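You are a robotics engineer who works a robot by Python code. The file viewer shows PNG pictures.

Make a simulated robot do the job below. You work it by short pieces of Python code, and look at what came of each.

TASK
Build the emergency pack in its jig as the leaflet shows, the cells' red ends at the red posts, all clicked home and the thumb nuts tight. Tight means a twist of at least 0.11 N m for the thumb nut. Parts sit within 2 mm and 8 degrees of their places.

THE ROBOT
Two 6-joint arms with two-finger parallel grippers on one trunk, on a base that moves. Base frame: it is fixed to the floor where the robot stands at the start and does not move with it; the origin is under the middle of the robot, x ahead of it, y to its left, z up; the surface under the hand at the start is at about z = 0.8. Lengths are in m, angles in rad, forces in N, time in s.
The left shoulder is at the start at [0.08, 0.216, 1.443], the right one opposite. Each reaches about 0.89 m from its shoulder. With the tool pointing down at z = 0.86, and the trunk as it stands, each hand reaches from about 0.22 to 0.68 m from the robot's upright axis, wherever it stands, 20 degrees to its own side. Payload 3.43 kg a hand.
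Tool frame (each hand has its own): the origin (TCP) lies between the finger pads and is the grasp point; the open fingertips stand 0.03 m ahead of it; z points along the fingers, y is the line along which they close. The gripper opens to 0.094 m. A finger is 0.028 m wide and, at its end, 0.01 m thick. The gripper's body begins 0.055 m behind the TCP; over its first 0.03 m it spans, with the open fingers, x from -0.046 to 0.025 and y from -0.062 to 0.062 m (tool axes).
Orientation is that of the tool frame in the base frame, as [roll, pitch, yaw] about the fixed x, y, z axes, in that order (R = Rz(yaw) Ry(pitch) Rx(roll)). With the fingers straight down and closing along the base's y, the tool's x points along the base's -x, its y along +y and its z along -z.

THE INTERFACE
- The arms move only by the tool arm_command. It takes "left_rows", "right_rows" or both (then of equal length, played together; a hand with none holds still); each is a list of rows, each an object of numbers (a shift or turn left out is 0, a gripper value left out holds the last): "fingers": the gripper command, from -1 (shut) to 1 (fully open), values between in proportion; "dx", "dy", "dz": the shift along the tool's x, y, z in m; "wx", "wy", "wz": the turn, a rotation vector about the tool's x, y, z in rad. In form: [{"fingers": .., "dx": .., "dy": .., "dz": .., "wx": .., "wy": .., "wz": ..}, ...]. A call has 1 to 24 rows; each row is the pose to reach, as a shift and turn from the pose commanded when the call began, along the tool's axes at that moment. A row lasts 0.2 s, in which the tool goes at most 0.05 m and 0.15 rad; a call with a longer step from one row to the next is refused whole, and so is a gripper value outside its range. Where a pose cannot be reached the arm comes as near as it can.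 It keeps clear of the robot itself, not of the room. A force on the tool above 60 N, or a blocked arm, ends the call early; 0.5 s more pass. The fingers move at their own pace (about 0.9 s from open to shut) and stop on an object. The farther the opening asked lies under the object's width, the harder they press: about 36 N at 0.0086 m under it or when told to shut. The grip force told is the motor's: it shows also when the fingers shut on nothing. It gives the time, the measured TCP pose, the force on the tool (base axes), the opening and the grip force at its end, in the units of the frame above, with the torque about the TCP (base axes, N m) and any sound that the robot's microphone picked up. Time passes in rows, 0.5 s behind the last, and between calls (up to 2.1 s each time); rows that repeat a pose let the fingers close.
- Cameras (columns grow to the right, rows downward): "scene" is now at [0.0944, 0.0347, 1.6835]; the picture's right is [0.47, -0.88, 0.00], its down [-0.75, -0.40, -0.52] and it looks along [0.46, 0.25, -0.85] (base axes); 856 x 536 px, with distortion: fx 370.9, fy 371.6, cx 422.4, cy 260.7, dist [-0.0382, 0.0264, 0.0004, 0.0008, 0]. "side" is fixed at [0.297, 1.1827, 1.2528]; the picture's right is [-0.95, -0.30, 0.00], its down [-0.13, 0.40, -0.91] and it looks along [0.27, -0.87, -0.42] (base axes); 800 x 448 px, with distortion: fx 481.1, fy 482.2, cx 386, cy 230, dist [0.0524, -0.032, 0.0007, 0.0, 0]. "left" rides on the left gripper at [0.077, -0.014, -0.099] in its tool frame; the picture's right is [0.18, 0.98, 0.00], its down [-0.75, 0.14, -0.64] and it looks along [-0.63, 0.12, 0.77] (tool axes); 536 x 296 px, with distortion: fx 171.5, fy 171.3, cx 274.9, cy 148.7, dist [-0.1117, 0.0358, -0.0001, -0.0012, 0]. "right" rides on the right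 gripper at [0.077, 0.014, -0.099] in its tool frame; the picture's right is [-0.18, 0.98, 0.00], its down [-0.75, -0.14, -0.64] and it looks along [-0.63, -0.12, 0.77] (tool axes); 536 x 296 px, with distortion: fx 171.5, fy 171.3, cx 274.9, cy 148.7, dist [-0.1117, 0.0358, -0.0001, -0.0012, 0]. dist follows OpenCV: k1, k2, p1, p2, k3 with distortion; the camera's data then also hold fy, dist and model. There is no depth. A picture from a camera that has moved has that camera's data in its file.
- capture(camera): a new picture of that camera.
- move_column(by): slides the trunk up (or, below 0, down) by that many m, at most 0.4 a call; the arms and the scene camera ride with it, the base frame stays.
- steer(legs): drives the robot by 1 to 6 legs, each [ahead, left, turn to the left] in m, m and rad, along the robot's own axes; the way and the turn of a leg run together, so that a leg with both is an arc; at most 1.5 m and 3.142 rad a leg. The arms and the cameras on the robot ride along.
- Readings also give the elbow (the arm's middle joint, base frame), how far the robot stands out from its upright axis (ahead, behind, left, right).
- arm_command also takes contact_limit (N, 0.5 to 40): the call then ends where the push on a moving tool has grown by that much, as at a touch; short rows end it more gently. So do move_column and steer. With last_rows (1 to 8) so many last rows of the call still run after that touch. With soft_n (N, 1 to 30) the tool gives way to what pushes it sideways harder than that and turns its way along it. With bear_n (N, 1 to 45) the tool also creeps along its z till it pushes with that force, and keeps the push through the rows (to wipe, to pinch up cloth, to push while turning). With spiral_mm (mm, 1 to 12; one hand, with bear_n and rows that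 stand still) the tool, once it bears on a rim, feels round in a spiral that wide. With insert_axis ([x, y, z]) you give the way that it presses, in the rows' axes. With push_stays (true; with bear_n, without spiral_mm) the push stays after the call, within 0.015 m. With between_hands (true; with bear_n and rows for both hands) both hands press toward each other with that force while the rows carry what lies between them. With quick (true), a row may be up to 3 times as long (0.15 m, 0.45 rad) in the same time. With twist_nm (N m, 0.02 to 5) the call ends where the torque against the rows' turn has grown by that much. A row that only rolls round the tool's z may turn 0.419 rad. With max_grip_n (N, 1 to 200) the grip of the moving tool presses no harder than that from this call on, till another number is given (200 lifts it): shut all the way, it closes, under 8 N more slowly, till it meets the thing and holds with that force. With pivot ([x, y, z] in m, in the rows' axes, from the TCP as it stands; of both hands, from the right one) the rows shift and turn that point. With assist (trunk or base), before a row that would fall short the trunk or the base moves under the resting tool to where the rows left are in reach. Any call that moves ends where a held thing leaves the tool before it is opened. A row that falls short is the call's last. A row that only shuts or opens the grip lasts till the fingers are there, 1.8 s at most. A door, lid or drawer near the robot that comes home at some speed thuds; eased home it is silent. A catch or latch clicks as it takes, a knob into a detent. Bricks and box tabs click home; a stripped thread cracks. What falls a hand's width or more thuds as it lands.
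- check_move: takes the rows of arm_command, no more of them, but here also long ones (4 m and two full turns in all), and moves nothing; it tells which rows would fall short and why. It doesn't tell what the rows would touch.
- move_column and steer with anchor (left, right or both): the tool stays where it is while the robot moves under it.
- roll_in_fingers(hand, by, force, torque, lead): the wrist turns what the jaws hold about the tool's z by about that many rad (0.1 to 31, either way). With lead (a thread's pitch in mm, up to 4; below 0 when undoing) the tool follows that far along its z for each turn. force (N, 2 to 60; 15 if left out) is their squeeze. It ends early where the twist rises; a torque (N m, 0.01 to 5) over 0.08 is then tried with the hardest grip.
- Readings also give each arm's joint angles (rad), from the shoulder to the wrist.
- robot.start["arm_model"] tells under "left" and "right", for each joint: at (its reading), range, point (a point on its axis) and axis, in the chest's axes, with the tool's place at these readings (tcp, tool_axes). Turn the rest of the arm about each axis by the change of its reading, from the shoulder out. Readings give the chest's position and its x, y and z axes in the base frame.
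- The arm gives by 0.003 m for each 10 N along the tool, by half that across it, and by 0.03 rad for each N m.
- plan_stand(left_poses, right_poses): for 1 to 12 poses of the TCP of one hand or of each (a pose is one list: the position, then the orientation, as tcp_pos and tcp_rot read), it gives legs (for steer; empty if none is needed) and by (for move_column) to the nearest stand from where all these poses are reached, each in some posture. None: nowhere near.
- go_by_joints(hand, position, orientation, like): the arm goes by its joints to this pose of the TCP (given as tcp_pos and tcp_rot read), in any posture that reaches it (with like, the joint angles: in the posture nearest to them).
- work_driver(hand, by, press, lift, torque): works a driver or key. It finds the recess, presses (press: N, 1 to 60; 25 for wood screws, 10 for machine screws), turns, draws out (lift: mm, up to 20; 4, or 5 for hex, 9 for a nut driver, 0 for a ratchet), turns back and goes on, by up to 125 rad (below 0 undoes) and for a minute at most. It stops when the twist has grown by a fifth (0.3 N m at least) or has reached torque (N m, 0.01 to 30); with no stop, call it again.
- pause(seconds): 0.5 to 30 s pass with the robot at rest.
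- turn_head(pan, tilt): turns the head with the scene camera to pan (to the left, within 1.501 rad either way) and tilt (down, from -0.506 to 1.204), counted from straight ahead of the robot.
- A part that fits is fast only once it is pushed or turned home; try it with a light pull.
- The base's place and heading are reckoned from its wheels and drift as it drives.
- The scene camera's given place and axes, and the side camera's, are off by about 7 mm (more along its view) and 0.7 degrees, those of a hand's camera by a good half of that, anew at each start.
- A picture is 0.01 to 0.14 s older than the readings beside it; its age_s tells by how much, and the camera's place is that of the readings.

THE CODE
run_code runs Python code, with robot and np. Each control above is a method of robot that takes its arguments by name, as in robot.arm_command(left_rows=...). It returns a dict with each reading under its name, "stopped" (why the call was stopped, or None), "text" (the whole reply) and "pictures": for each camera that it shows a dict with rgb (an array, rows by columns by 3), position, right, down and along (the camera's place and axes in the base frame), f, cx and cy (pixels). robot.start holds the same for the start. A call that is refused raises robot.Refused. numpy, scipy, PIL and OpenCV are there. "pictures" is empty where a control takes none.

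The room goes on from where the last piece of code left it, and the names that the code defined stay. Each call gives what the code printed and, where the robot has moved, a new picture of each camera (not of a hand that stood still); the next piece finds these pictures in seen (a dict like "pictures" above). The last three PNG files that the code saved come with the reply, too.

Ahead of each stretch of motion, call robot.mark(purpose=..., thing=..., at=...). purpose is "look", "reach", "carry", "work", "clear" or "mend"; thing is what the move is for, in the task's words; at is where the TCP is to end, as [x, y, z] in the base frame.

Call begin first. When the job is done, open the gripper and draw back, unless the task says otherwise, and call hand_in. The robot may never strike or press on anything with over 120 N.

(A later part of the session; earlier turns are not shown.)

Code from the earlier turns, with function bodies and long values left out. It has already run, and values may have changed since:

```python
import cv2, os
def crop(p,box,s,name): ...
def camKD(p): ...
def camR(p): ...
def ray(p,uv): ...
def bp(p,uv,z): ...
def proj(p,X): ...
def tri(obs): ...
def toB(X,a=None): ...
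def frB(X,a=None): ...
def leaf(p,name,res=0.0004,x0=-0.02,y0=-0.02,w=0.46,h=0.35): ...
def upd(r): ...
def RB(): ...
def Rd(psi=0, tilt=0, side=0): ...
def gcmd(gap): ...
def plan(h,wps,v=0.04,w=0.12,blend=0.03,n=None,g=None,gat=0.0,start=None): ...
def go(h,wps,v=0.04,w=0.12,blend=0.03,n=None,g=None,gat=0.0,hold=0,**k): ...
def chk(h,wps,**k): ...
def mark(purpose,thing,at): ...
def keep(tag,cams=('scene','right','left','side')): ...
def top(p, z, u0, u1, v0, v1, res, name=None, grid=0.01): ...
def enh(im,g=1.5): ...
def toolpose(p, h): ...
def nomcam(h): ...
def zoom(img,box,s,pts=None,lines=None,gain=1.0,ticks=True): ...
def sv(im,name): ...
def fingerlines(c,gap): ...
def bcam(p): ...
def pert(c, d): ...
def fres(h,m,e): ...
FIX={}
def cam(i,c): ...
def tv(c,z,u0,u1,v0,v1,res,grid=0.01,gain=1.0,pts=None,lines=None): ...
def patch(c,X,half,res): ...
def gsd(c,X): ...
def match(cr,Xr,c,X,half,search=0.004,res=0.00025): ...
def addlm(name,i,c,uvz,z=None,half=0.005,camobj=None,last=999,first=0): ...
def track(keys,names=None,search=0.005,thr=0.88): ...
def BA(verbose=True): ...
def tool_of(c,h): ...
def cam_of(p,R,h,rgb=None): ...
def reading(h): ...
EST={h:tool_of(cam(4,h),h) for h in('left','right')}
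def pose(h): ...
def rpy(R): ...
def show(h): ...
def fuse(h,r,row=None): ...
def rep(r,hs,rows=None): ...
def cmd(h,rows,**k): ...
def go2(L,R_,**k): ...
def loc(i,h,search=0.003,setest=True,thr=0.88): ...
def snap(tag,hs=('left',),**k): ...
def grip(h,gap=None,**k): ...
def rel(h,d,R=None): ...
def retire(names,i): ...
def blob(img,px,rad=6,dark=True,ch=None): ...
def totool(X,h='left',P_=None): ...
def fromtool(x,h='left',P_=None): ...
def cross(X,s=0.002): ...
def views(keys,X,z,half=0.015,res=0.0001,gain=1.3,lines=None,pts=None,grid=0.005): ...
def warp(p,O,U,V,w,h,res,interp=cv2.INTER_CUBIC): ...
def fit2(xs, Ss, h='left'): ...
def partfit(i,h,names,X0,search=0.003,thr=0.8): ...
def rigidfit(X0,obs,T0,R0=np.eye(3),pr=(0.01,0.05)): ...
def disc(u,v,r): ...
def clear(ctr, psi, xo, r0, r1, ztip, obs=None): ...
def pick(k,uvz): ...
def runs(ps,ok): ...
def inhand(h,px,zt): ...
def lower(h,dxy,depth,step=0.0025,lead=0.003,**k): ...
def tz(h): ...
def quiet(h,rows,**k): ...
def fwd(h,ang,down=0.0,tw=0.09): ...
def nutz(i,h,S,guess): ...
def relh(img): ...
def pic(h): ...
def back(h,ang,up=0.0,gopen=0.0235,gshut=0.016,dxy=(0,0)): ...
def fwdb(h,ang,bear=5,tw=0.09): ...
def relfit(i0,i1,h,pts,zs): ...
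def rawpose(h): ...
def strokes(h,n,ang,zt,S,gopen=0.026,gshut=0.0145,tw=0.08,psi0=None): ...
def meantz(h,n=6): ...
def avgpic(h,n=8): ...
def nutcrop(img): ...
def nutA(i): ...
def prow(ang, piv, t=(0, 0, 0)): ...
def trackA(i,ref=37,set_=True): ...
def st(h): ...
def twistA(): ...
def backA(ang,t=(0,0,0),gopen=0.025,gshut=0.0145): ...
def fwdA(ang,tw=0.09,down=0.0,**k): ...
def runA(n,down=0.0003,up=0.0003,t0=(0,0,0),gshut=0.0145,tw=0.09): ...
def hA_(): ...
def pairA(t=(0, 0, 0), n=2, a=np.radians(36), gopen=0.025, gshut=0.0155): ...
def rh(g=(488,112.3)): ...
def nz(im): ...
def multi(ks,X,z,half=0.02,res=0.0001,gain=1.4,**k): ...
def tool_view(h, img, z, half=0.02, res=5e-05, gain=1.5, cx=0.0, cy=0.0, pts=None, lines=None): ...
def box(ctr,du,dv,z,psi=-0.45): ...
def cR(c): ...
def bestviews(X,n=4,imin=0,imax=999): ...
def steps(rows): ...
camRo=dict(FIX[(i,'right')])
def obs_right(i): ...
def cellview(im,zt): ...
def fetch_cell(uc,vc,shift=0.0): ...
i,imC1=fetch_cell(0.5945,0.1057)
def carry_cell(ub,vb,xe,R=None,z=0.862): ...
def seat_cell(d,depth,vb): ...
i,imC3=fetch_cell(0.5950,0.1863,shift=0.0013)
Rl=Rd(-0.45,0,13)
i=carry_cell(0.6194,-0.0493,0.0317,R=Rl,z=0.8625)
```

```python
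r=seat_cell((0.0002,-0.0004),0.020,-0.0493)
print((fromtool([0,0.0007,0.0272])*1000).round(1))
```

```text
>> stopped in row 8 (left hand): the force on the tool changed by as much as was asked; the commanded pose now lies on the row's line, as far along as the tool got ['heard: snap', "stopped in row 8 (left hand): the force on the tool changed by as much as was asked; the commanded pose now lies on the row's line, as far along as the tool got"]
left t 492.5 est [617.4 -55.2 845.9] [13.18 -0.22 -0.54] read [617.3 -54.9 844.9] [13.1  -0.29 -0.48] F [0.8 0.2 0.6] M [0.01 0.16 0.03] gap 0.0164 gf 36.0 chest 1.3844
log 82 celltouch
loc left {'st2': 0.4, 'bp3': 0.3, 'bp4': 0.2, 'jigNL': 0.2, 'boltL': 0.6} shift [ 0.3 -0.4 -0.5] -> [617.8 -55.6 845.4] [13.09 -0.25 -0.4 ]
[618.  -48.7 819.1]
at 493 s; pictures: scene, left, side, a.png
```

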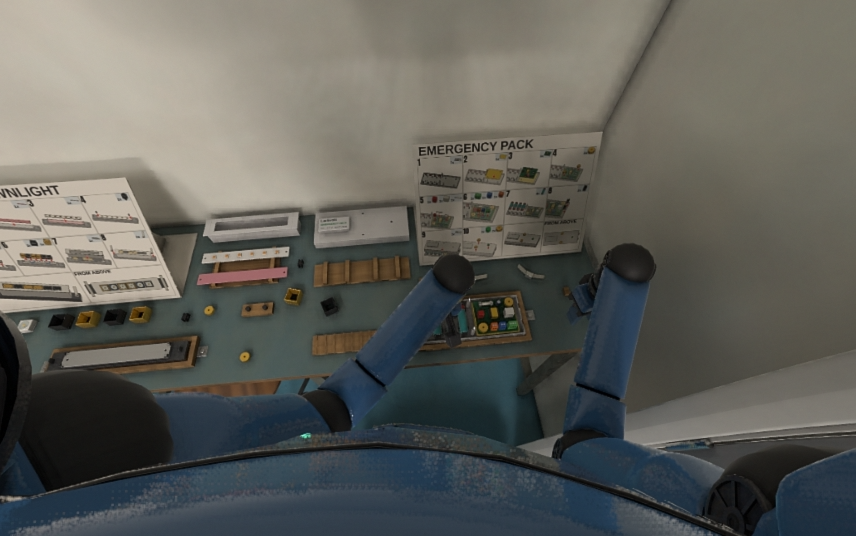

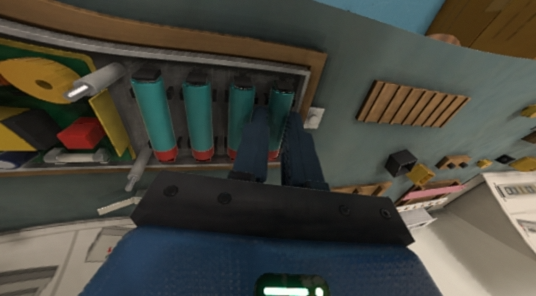

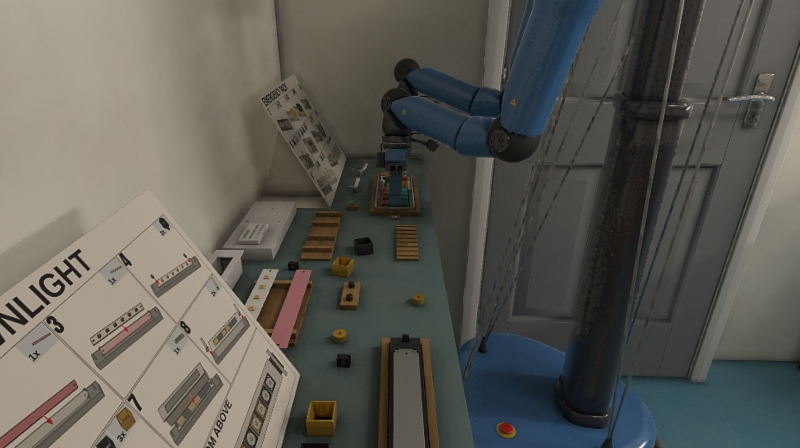

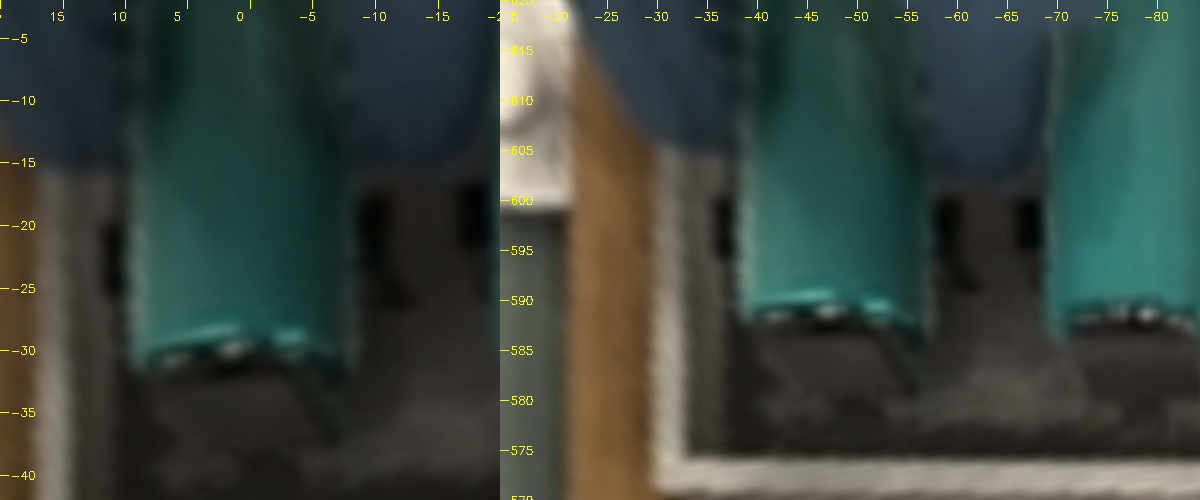

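```python
def raw(k,X,half=14,s=9,gain=2.5):
    c=cam(*k);q=proj(c,X);return zoom(c['rgb'],(q[0]-half,q[1]-half,q[0]+half,q[1]+half),s,gain=gain,ticks=False)[:250,:250]
G1=[0.806,0.243,0.808];G2=[0.694,0.508,0.808]
k1=bestviews(G1,5,imin=1);k2=bestviews(G2,5,imin=1)
sv(np.vstack([np.hstack([raw(k,G1) for k in k1]),views(k1,G1,0.815,half=0.02,res=0.00016,gain=2.5)]),'a.png')
sv(np.vstack([np.hstack([raw(k,G2) for k in k2]),views(k2,G2,0.815,half=0.02,res=0.00016,gain=2.5)]),'b.png')
k3=bestviews([0.616,-0.2745,0.816],6,imin=1)
k3=[(50,'right'),(52,'right'),(53,'right'),(69,'right'),(36,'right')]
sv(np.hstack([tv(cam(*k),0.819,0.560,0.672,-0.295,-0.250,0.00017,0.01,1.7) for k in k3]),'c.png')
```

```text
[((60, 'left'), array([663., 337., 939.])), ((12, 'left'), array([701.,  15., 954.])), ((64, 'right'), array([607.,  60., 941.])), ((3, 'left'), array([ 698.,  196., 1079.])), ((1, 'left'), array([ 649.,  388., 1096.]))]
[((64, 'left'), array([658., 515., 941.])), ((43, 'left'), array([585., 431., 938.])), ((3, 'left'), array([ 698.,  196., 1079.])), ((1, 'left'), array([ 649.,  388., 1096.])), ((74, 'left'), array([519.,  92., 941.]))]
[((79, 'left'), array([543., -92., 944.])), ((53, 'right'), array([ 606., -375.,  972.])), ((76, 'left'), array([ 542., -123.,  944.])), ((16, 'right'), array([ 550., -358.,  936.])), ((52, 'right'), array([ 600., -319.,  958.])), ((8, 'left'), array([ 564., -117.,  994.]))]
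at 493 s; pictures: a.png, b.png, c.png
```

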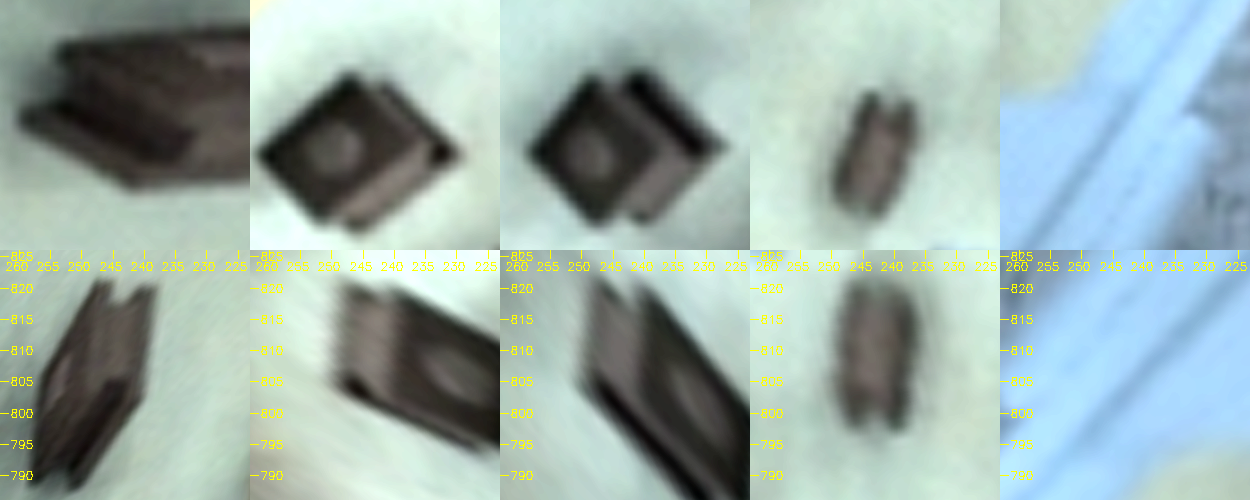

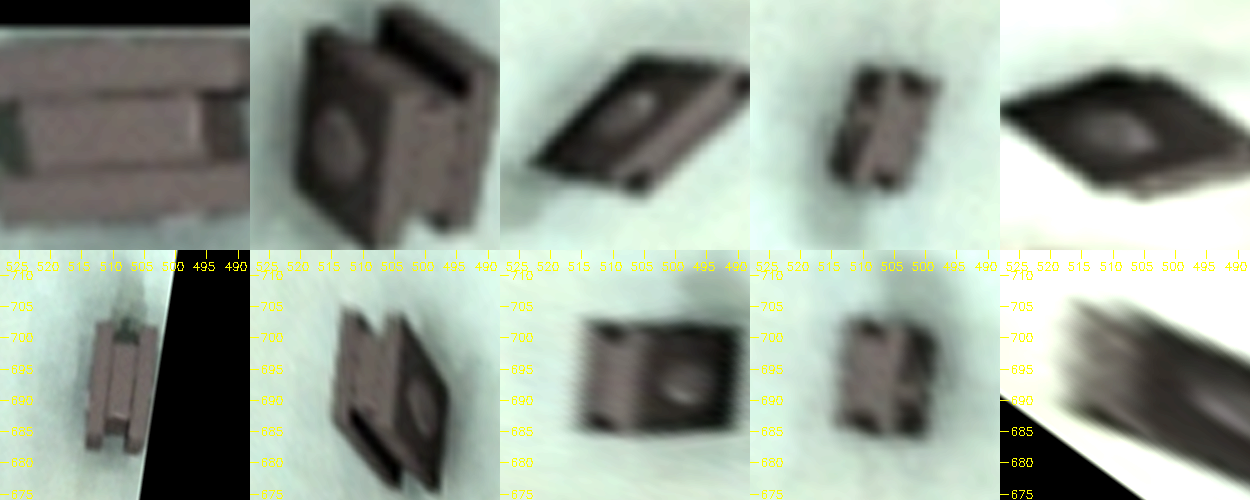

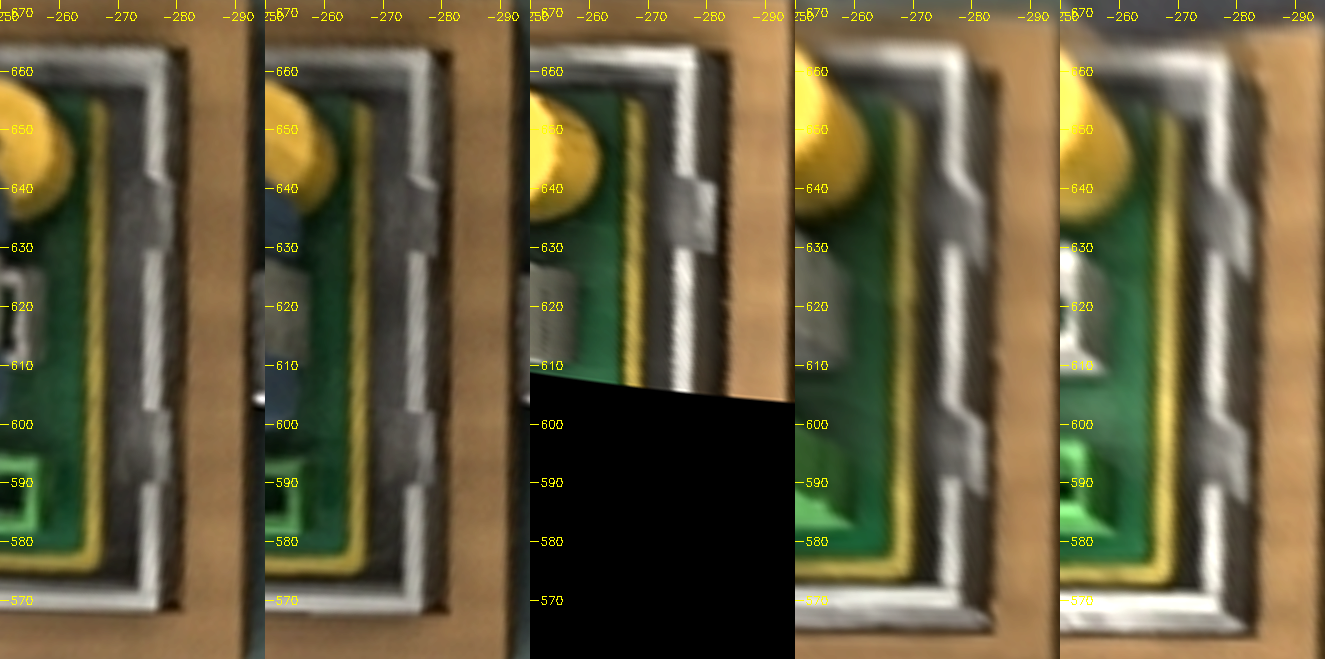

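```python
im=camRo['rgb']
print('wall foot',[(bp(camRo,p,0.801)*1000).round() for p in [(160,48),(207,165),(150,46),(198,168)]])
p,R=EST['left']
mark('clear','cell',p+R@np.array([0,0.0012,-0.02]))
r=cmd('left',[dict(fingers=gcmd(0.0202),dy=0.0012)]*2)
p,R=EST['left']
Rg1=Rd(-93);Tg1=np.array([0.810,0.243,0.867])-Rg1@np.array([0.0035,0.0008,0])
Lw=[(p+R@np.array([0,0,-0.022]),R),(np.array([0.645,-0.02,0.888]),Rd(-14,0,8)),(np.array([Tg1[0]-0.01,Tg1[1]-0.015,0.888]),Rd(-90)),(Tg1,Rg1)]
a=plan('left',Lw,v=0.035,w=0.135,blend=0.012)
for row in a[3:]: row['fingers']=gcmd(0.030)
b=plan('right',[(np.array([0.585,-0.405,0.877]),Rd(0))],n=6);b+=[dict(b[-1]) for _ in range(len(a)-6)]
print(len(a),steps(a))
t=robot.check_move(left_rows=a,right_rows=b)['text'];print(t)
assert 'every row' in t
mark('reach','grommet',[Tg1[0],Tg1[1],0.841])
r=rep(robot.arm_command(left_rows=a,right_rows=b),['left','right'],[a,b])
i=snap('overG1',hs=('left','right'))
for h in('left','right'): FIX[(i,h)]['rgb']=avgpic(h,10).astype(np.uint8)
camRo=dict(FIX[(i,'right')])
sv(np.hstack([views([(i,'left'),(60,'left'),(12,'left')],[0.810,0.243],0.817,half=0.02,res=0.0001,gain=2.5)]),'a.png')
sv(views([(i,'scene')],[0.618,-0.155],0.823,half=0.135,res=0.00025,gain=1.5)[300:780],'b.png')
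```

```text
wall foot [array([ 528., -494.,  801.]), array([ 682., -494.,  801.]), array([ 526., -503.,  801.]), array([ 687., -510.,  801.])]
left t 493.5 est [617.9 -54.7 845.7] [13.12 -0.23 -0.46] read [617.7 -55.4 845. ] [13.1  -0.29 -0.48] F [-0.3 -0.  -0.2] M [-0.02 -0.03  0.  ] gap 0.0204 gf 0.1 chest 1.3845
16 (np.float64(0.0265), np.float64(0.122))
every row is in reach
left t 497.2 est [809.2 239.7 867.5] [ -0.03   0.19 -93.03] read [808.5 239.7 866.6] [ -0.09   0.23 -92.97] F [0.  0.8 0.2] M [-0.    0.02  0.  ] gap 0.0297 gf 0.0 chest 1.3845
right t 497.2 est [ 584.5 -405.2  877.5] [-0.05  0.04  0.03] read [ 584.4 -405.8  878.1] [-0.03  0.11  0.09] F [ 0.4 -0.   0. ] M [-0.01 -0.02 -0.01] gap 0.0301 gf 0.1 chest 1.3845
log 83 overG1
loc left {'pinkR': 0.4, 'ledh': 0.4, 'kb3': 0.3} shift [-1.5 -0.1  1.1] -> [807.7 239.6 868.5] [ -0.14   0.18 -93.15]
loc right {'bp1': 0.1, 'bp2': 0.4, 'st1': 0.1, 'wallFR': 0.5, 'boltR': 0.1} shift [-0.   0.6 -0.3] -> [ 584.5 -404.6  877.2] [-0.04  0.07  0.07]
at 497 s; pictures: scene, right, left, side, a.png, b.png
```

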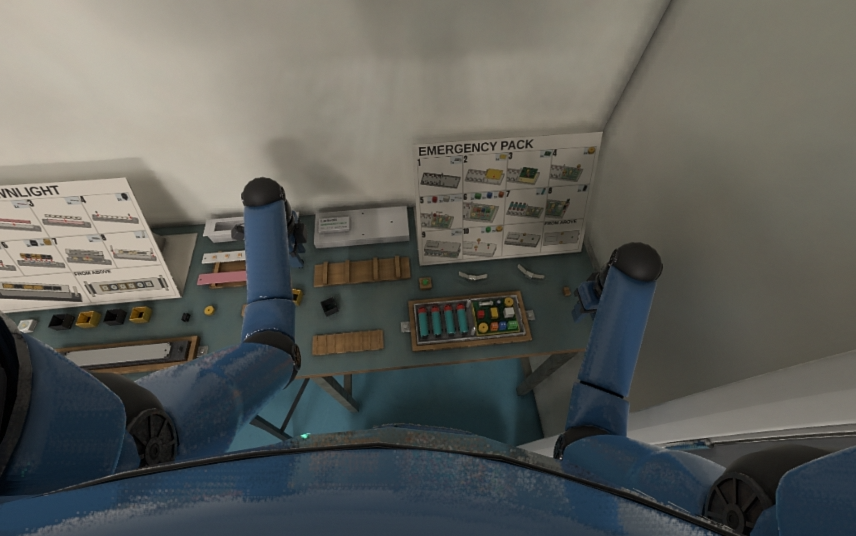

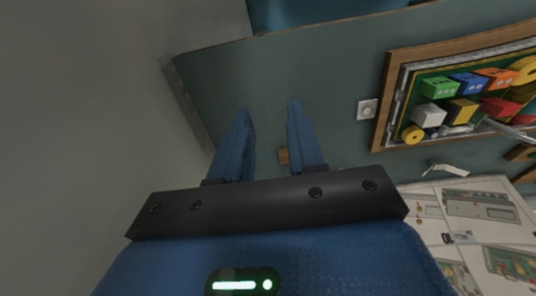

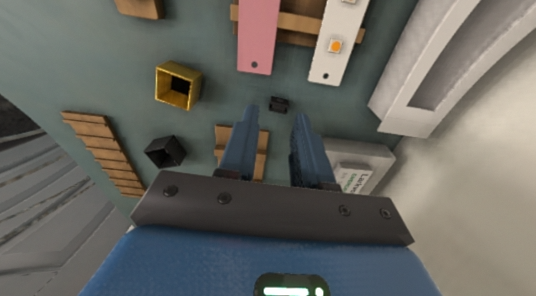

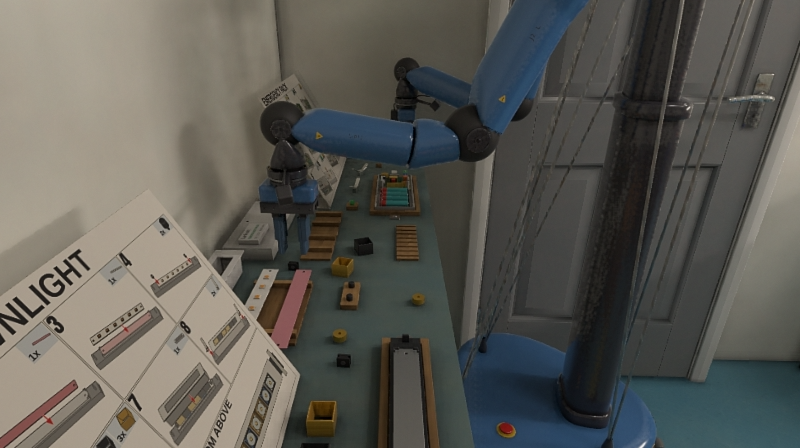

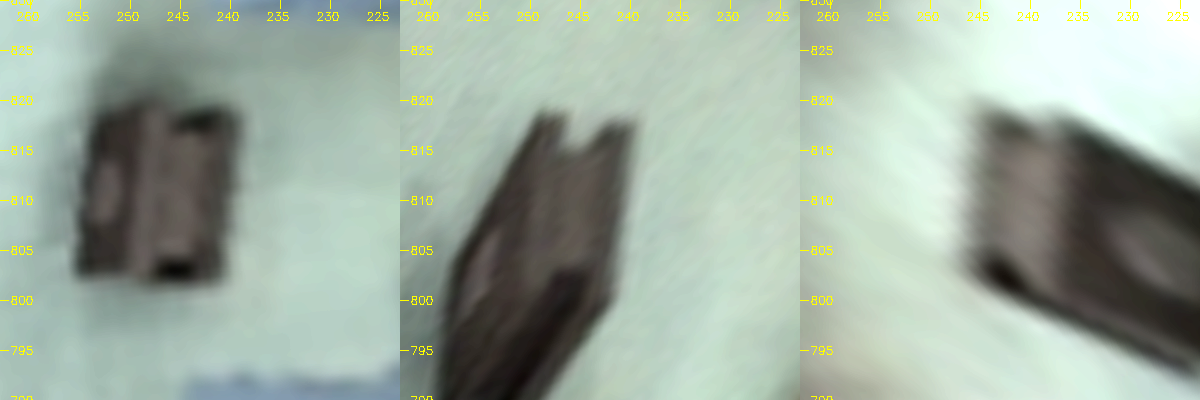

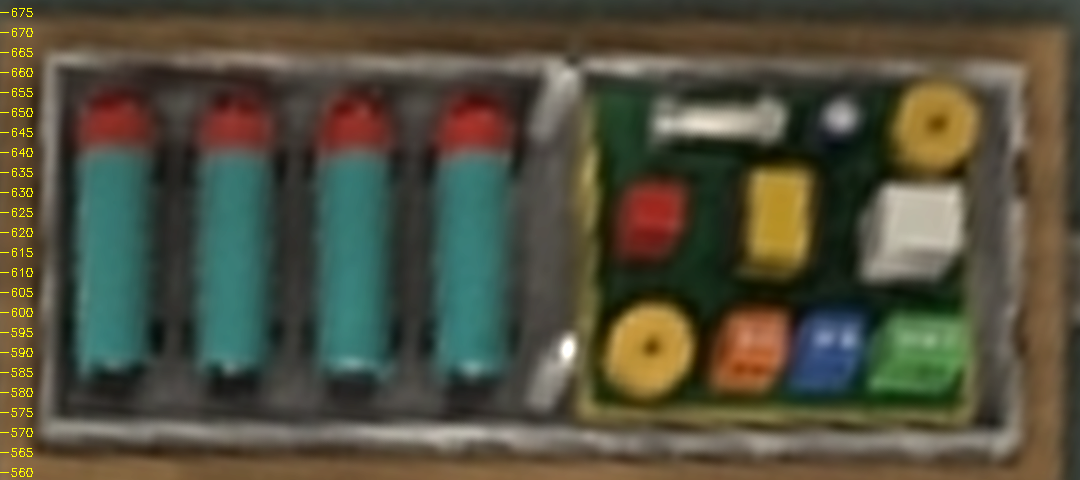

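```python
Rg1=Rd(-94);T=np.array([0.8106,0.2438,0.8402])-Rg1@np.array([0.0035,0.0008,0])
r=go('left',[(T+[0,0,0.012],Rg1),(T,Rg1)],v=0.013)
i=snap('G1down',hs=('left',))
im=avgpic('left',8).astype(np.uint8)
zt=EST['left'][0][2]-0.815;print(zt)
sv(np.hstack([zoom(im,(250,90,305,145),10,gain=2.2),cv2.resize(tool_view('left',im,zt,half=0.02,gain=2.2),(550,550))]),'b.png')
```

```text
left t 498.5 est [809.9 240.2 839.8] [  0.36  -0.04 -93.94] read [810.8 239.7 839. ] [  0.32  -0.06 -93.94] F [ 0.2  0.6 -0.2] M [0.   0.01 0.03] gap 0.0297 gf 0.2 chest 1.3827
log 84 G1down
loc left {'pinkR': 0.2, 'ledh': 0.3} shift [-0.1 -1.  -0.5] -> [809.8 239.3 839.3] [  0.36  -0.08 -93.97]
0.02429617830720876
at 499 s; pictures: scene, left, side, b.png
```

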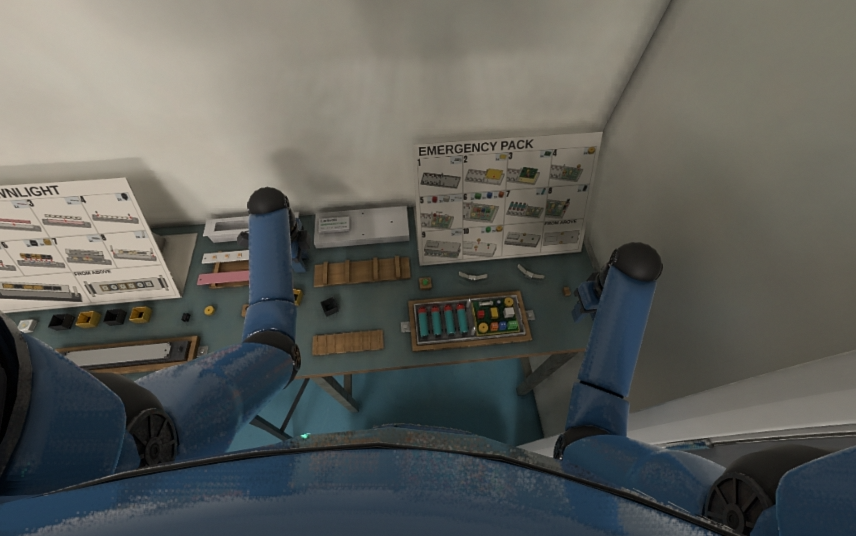

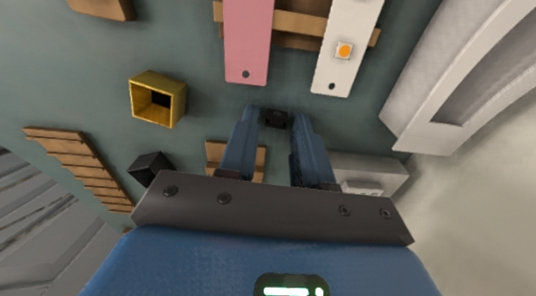

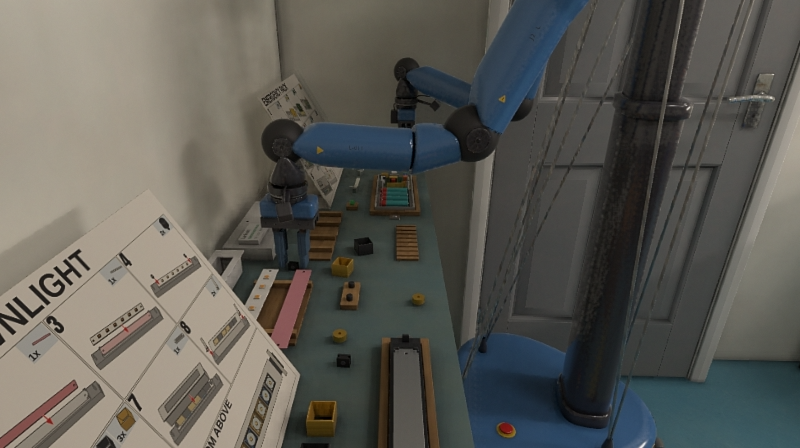

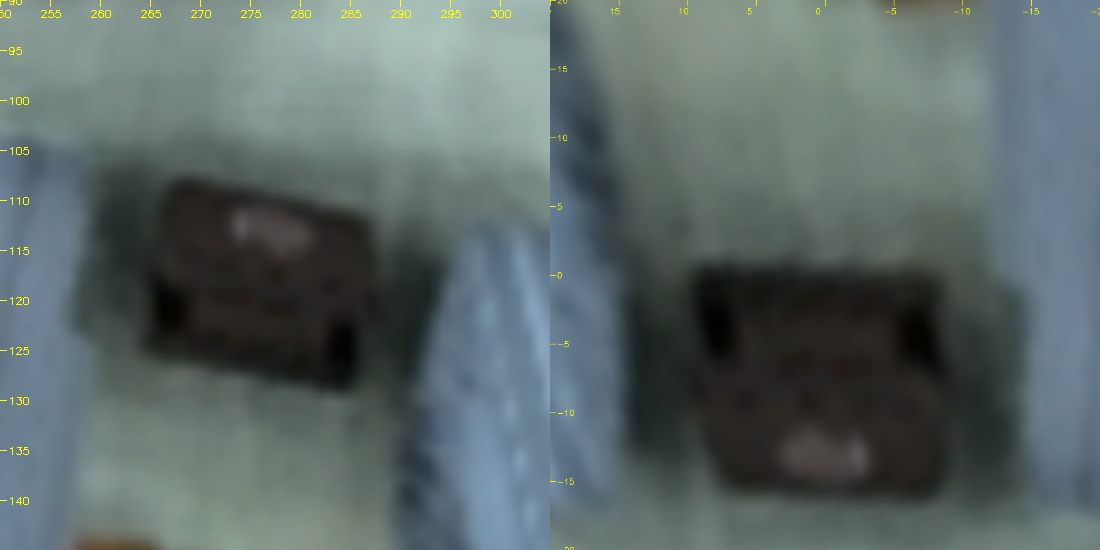

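```python
r=grip('left')
imH0=avgpic('left',8).astype(np.uint8)
def carry_grommet(un,vn,xg,mid):
    Rt=Rd(-90.45)
    tgt=np.array([un,vn,0.863])-Rt@np.array([xg,0.0007,0])
    mark('carry','grommet',[tgt[0],tgt[1],0.851])
    p=EST['left'][0]
    wps=[(p+[0,0,0.035],None),(np.array(mid),None),(np.array([0.617,-0.16,0.900]),Rt),(np.array([tgt[0],tgt[1]+0.008,0.893]),Rt),(tgt+[0,0,0.012],Rt),(tgt,Rt)]
    rows=plan('left',wps,v=0.044,blend=0.02);print(len(rows),steps(rows))
    t=robot.check_move(left_rows=rows)['text'];print(t)
    assert 'every row' in t
    r=cmd('left',rows+[dict(rows[-1])])
    i=snap('grommethover',hs=('left',));obs_right(i)
    FIX[(i,'left')]['rgb']=avgpic('left',10).astype(np.uint8)
    return i
i=carry_grommet(0.6355,-0.2762,0.0038,[0.775,0.18,0.897])
im=FIX[(i,'left')]['rgb']
sv(np.hstack([zoom(im,(250,90,305,145),10,gain=2.2),zoom(imH0,(250,90,305,145),10,gain=2.2)]),'b.png')
zt1=0.0243;ztop=EST['left'][0][2]-zt1;print(ztop,(fromtool([0.0038,0.0007,0.038])*1000).round(1))
sv(np.vstack([views([(i,'left'),(i,'right')],[0.630,-0.276],z,half=0.025,res=0.0001,gain=2.2) for z in (0.819,ztop)]),'a.png')
```

```text
left t 499.3 est [810.1 239.4 839.3] [  0.36  -0.06 -93.96] read [811.  239.6 839.3] [  0.32  -0.06 -93.94] F [-0.6 -0.2 -0.5] M [ 0.02 -0.01  0.02] gap 0.0172 gf 35.8 chest 1.3827
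17 (np.float64(0.0404), np.float64(0.007))
every row is in reach
left t 503.1 est [ 636.2 -280.4  862.8] [ -0.32  -0.1  -90.42] read [ 636.8 -280.5  861.4] [ -0.32  -0.11 -90.39] F [ 0.5  0.7 -1.1] M [ 0.   -0.02 -0.01] gap 0.0169 gf 35.3 chest 1.3827
log 85 grommethover
loc left {'jigFR': 0.5, 'st2': 0.2, 'wallFR': 0.3, 'wallNR': 0.2} shift [-0.9 -1.2  0.7] -> [ 635.3 -281.6  863.4] [ -0.35  -0.17 -90.49]
0.8391300723123477 [ 635.8 -277.9  825.4]
at 503 s; pictures: scene, left, side, b.png, a.png
```

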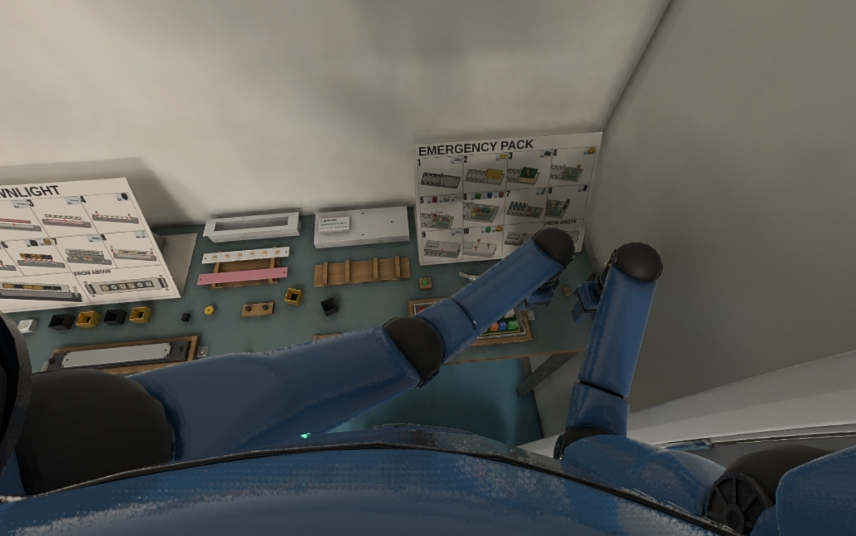

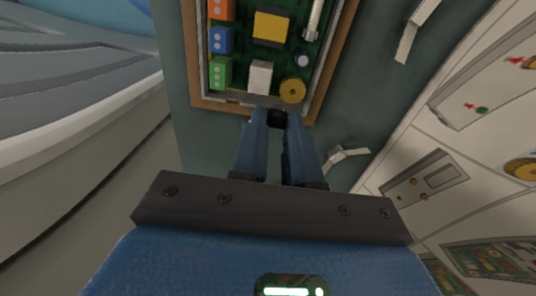

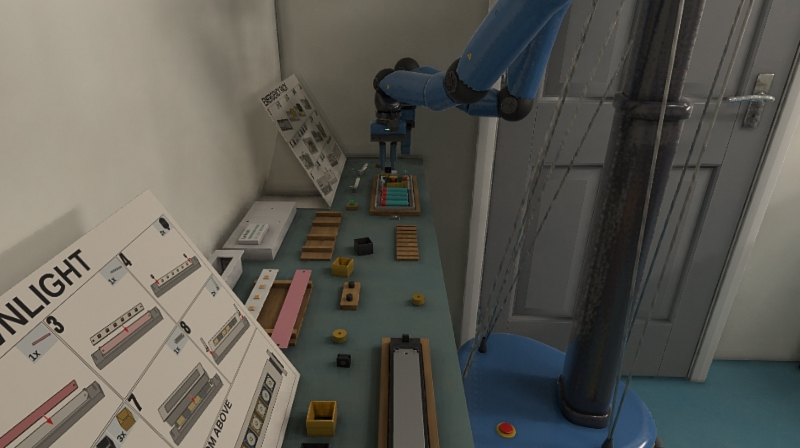

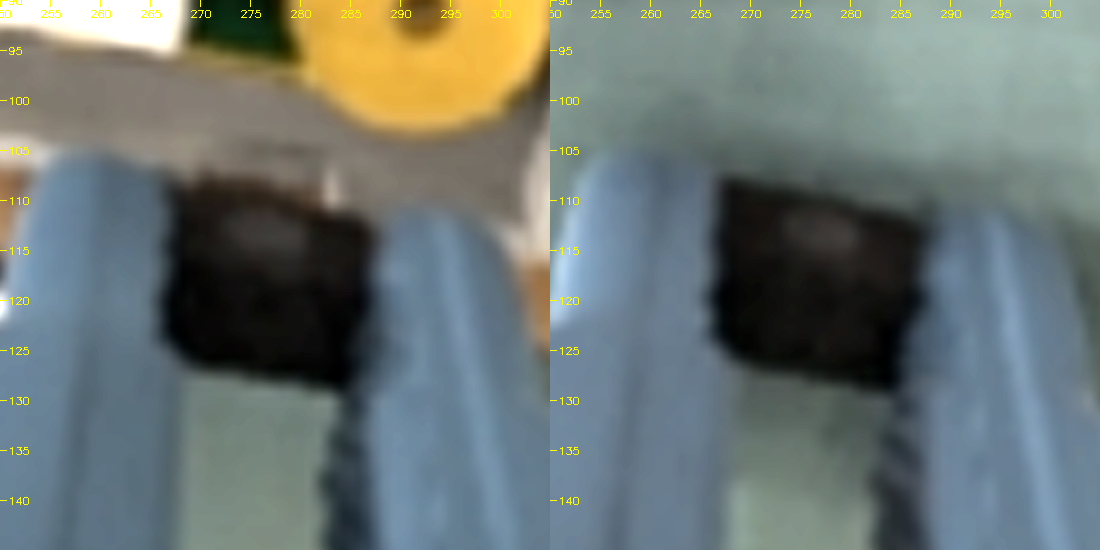

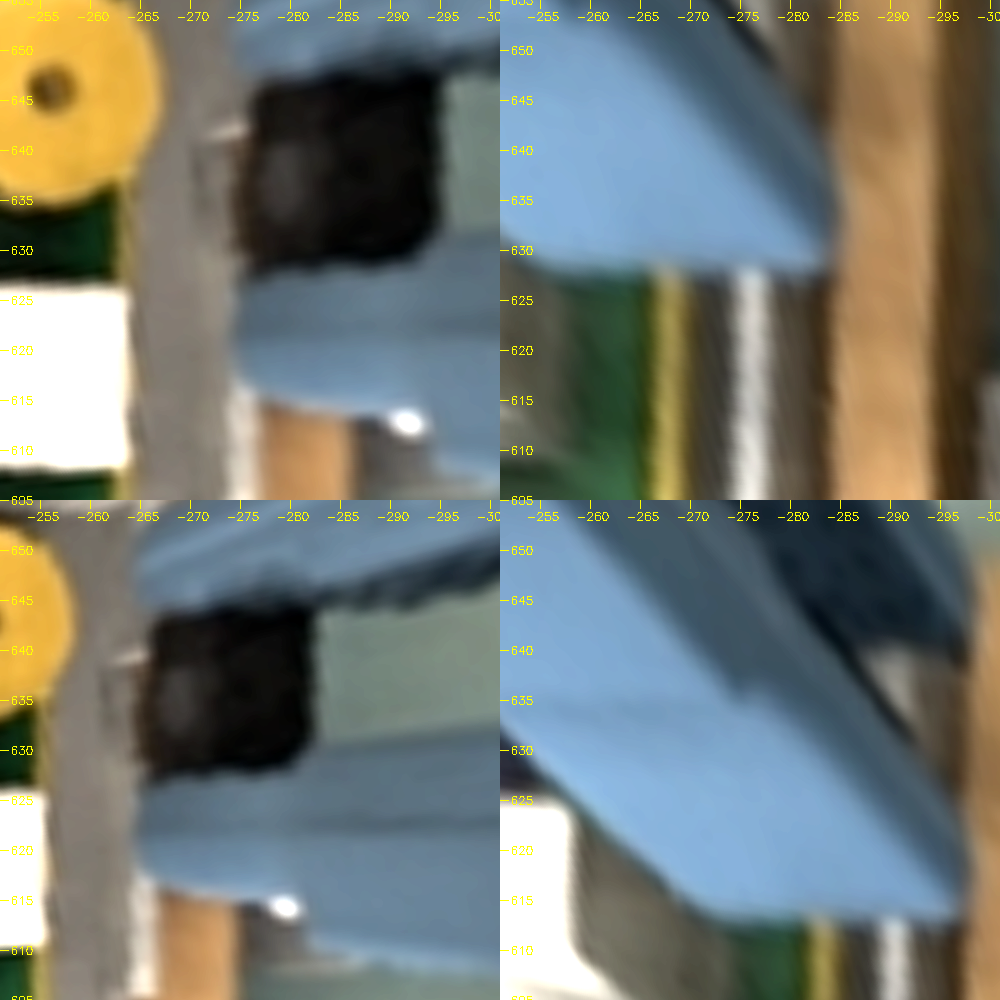

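```python
p=EST['left'][0]
mark('work','grommet',p+[0.0003,0.0027,-0.012])
r=lower('left',(0.0002,0.0028),0.0145,step=0.002,lead=0.003,contact_limit=5)
i=snap('grommettouch',hs=('left',));obs_right(i)
FIX[(i,'left')]['rgb']=im=avgpic('left',10).astype(np.uint8)
ztop=EST['left'][0][2]-zt1;print(ztop,(fromtool([0.0038,0.0007,0.038])*1000).round(1))
sv(np.hstack([zoom(im,(250,90,305,145),10,gain=2.2),cv2.resize(views([(i,'left')],[0.630,-0.276],0.819,half=0.025,res=0.0001,gain=2.2),(550,550))]),'a.png')
```

```text
>> stopped in row 7 (left hand): the force on the tool changed by as much as was asked; the commanded pose now lies on the row's line, as far along as the tool got ["stopped in row 7 (left hand): the force on the tool changed by as much as was asked; the commanded pose now lies on the row's line, as far along as the tool got"]
left t 505.0 est [ 637.2 -277.2  856.3] [ -0.33  -0.05 -90.39] read [ 637.9 -276.8  856.3] [ -0.32  -0.06 -90.39] F [-0.9  0.3  1.1] M [-0.01  0.01  0.02] gap 0.0169 gf 36.3 chest 1.3827
log 86 grommettouch
loc left {'st2': 0.1, 'wallNR': 0.2} shift [-1.1 -0.3  0.7] -> [ 636.1 -277.6  857. ] [ -0.37  -0.07 -90.45]
0.8327287638400489 [ 636.6 -273.8  819. ]
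at 505 s; pictures: scene, left, side, a.png
```

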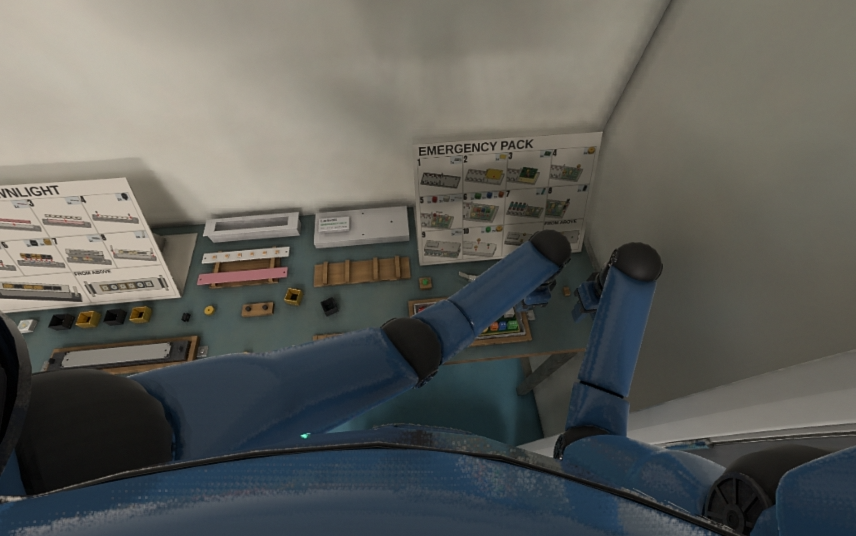

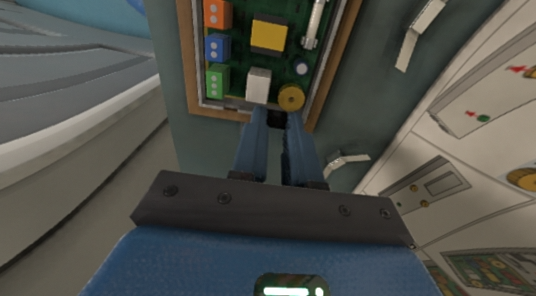

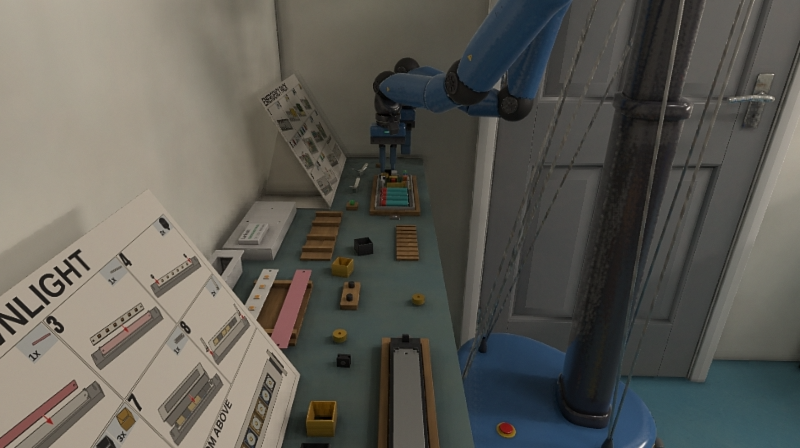

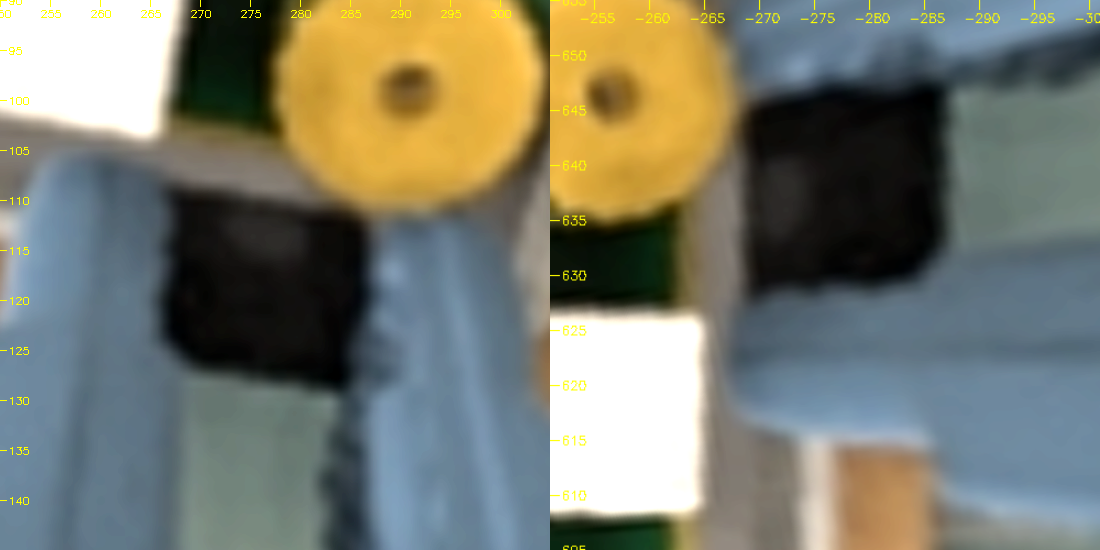

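```python
rows=[dict(dx=-0.0006*(j+1),dy=-0.00015*(j+1)) for j in range(4)]+[dict(dx=-0.0024,dy=-0.0006)]*2
r=cmd('left',rows,bear_n=3)
i=snap('grommetslide',hs=('left',));obs_right(i)
FIX[(i,'left')]['rgb']=im=avgpic('left',10).astype(np.uint8)
ztop=EST['left'][0][2]-zt1;print(ztop,(fromtool([0.0038,0.0007,0.038])*1000).round(1))
sv(np.hstack([zoom(im,(250,90,305,145),10,gain=2.2),cv2.resize(views([(i,'left')],[0.630,-0.276],0.819,half=0.025,res=0.0001,gain=2.2),(550,550))]),'a.png')
```

```text
left t 506.3 est [ 637.  -278.6  856.9] [ -0.03   0.07 -90.34] read [ 637.4 -278.4  856.7] [ -0.03   0.   -90.27] F [1.4 0.9 2.9] M [ 0.07 -0.04  0.  ] gap 0.0169 gf 36.0 chest 1.3827
log 87 grommetslide
loc left {'st2': 0.2, 'wallNR': 0.2} shift [-1.4 -1.1 -0.2] -> [ 635.6 -279.6  856.6] [ -0.09   0.03 -90.43]
0.8323151460425184 [ 636.3 -275.8  818.6]
at 506 s; pictures: scene, side, a.png
```

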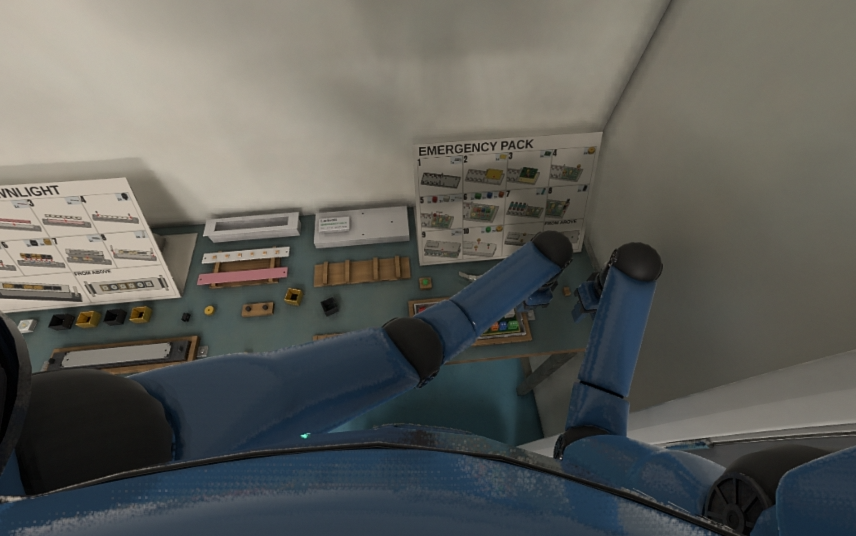

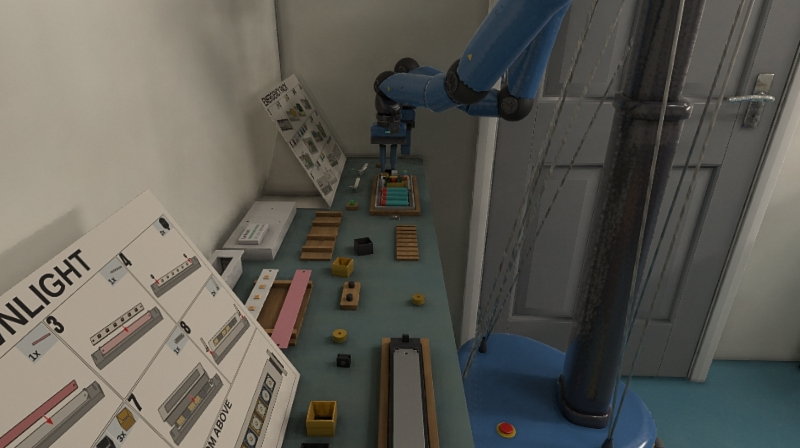

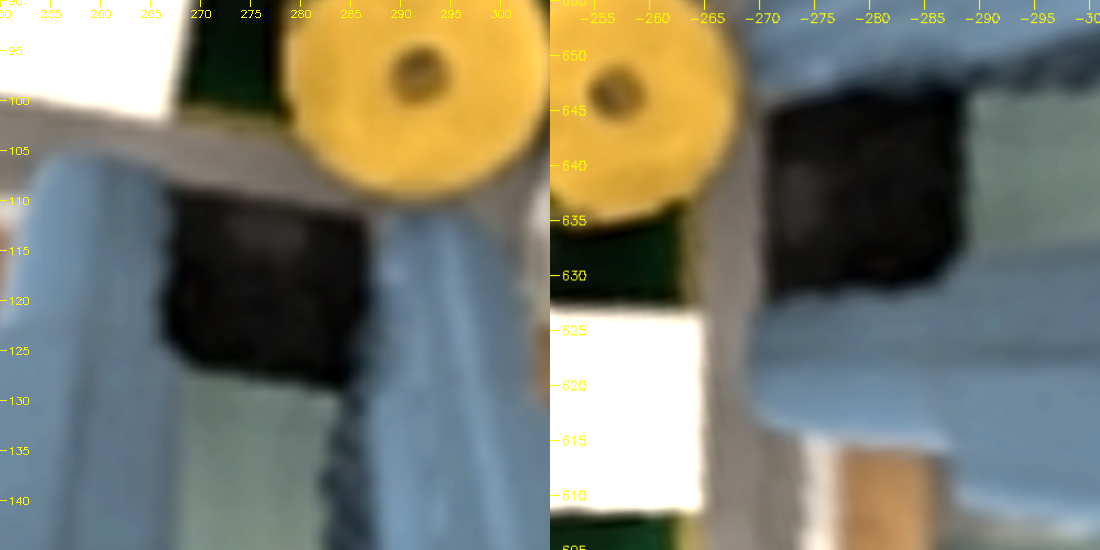

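```python
sv(np.hstack([tv(cam(*k),0.819,0.560,0.672,-0.295,-0.258,0.00012,0.005,1.5) for k in [(87,'left'),(85,'left'),(50,'right'),(52,'right')]]),'a.png')
c=cam(64,'left');
sv(np.hstack([tv(c,0.815,0.675,0.710,0.497,0.519,0.00005,0.002,2.5),cv2.resize(views([(87,'right')],[0.635,-0.276],0.819,half=0.02,res=0.0001,gain=2.2),(700,700))]),'b.png')
```

```text
at 506 s; pictures: a.png, b.png
```

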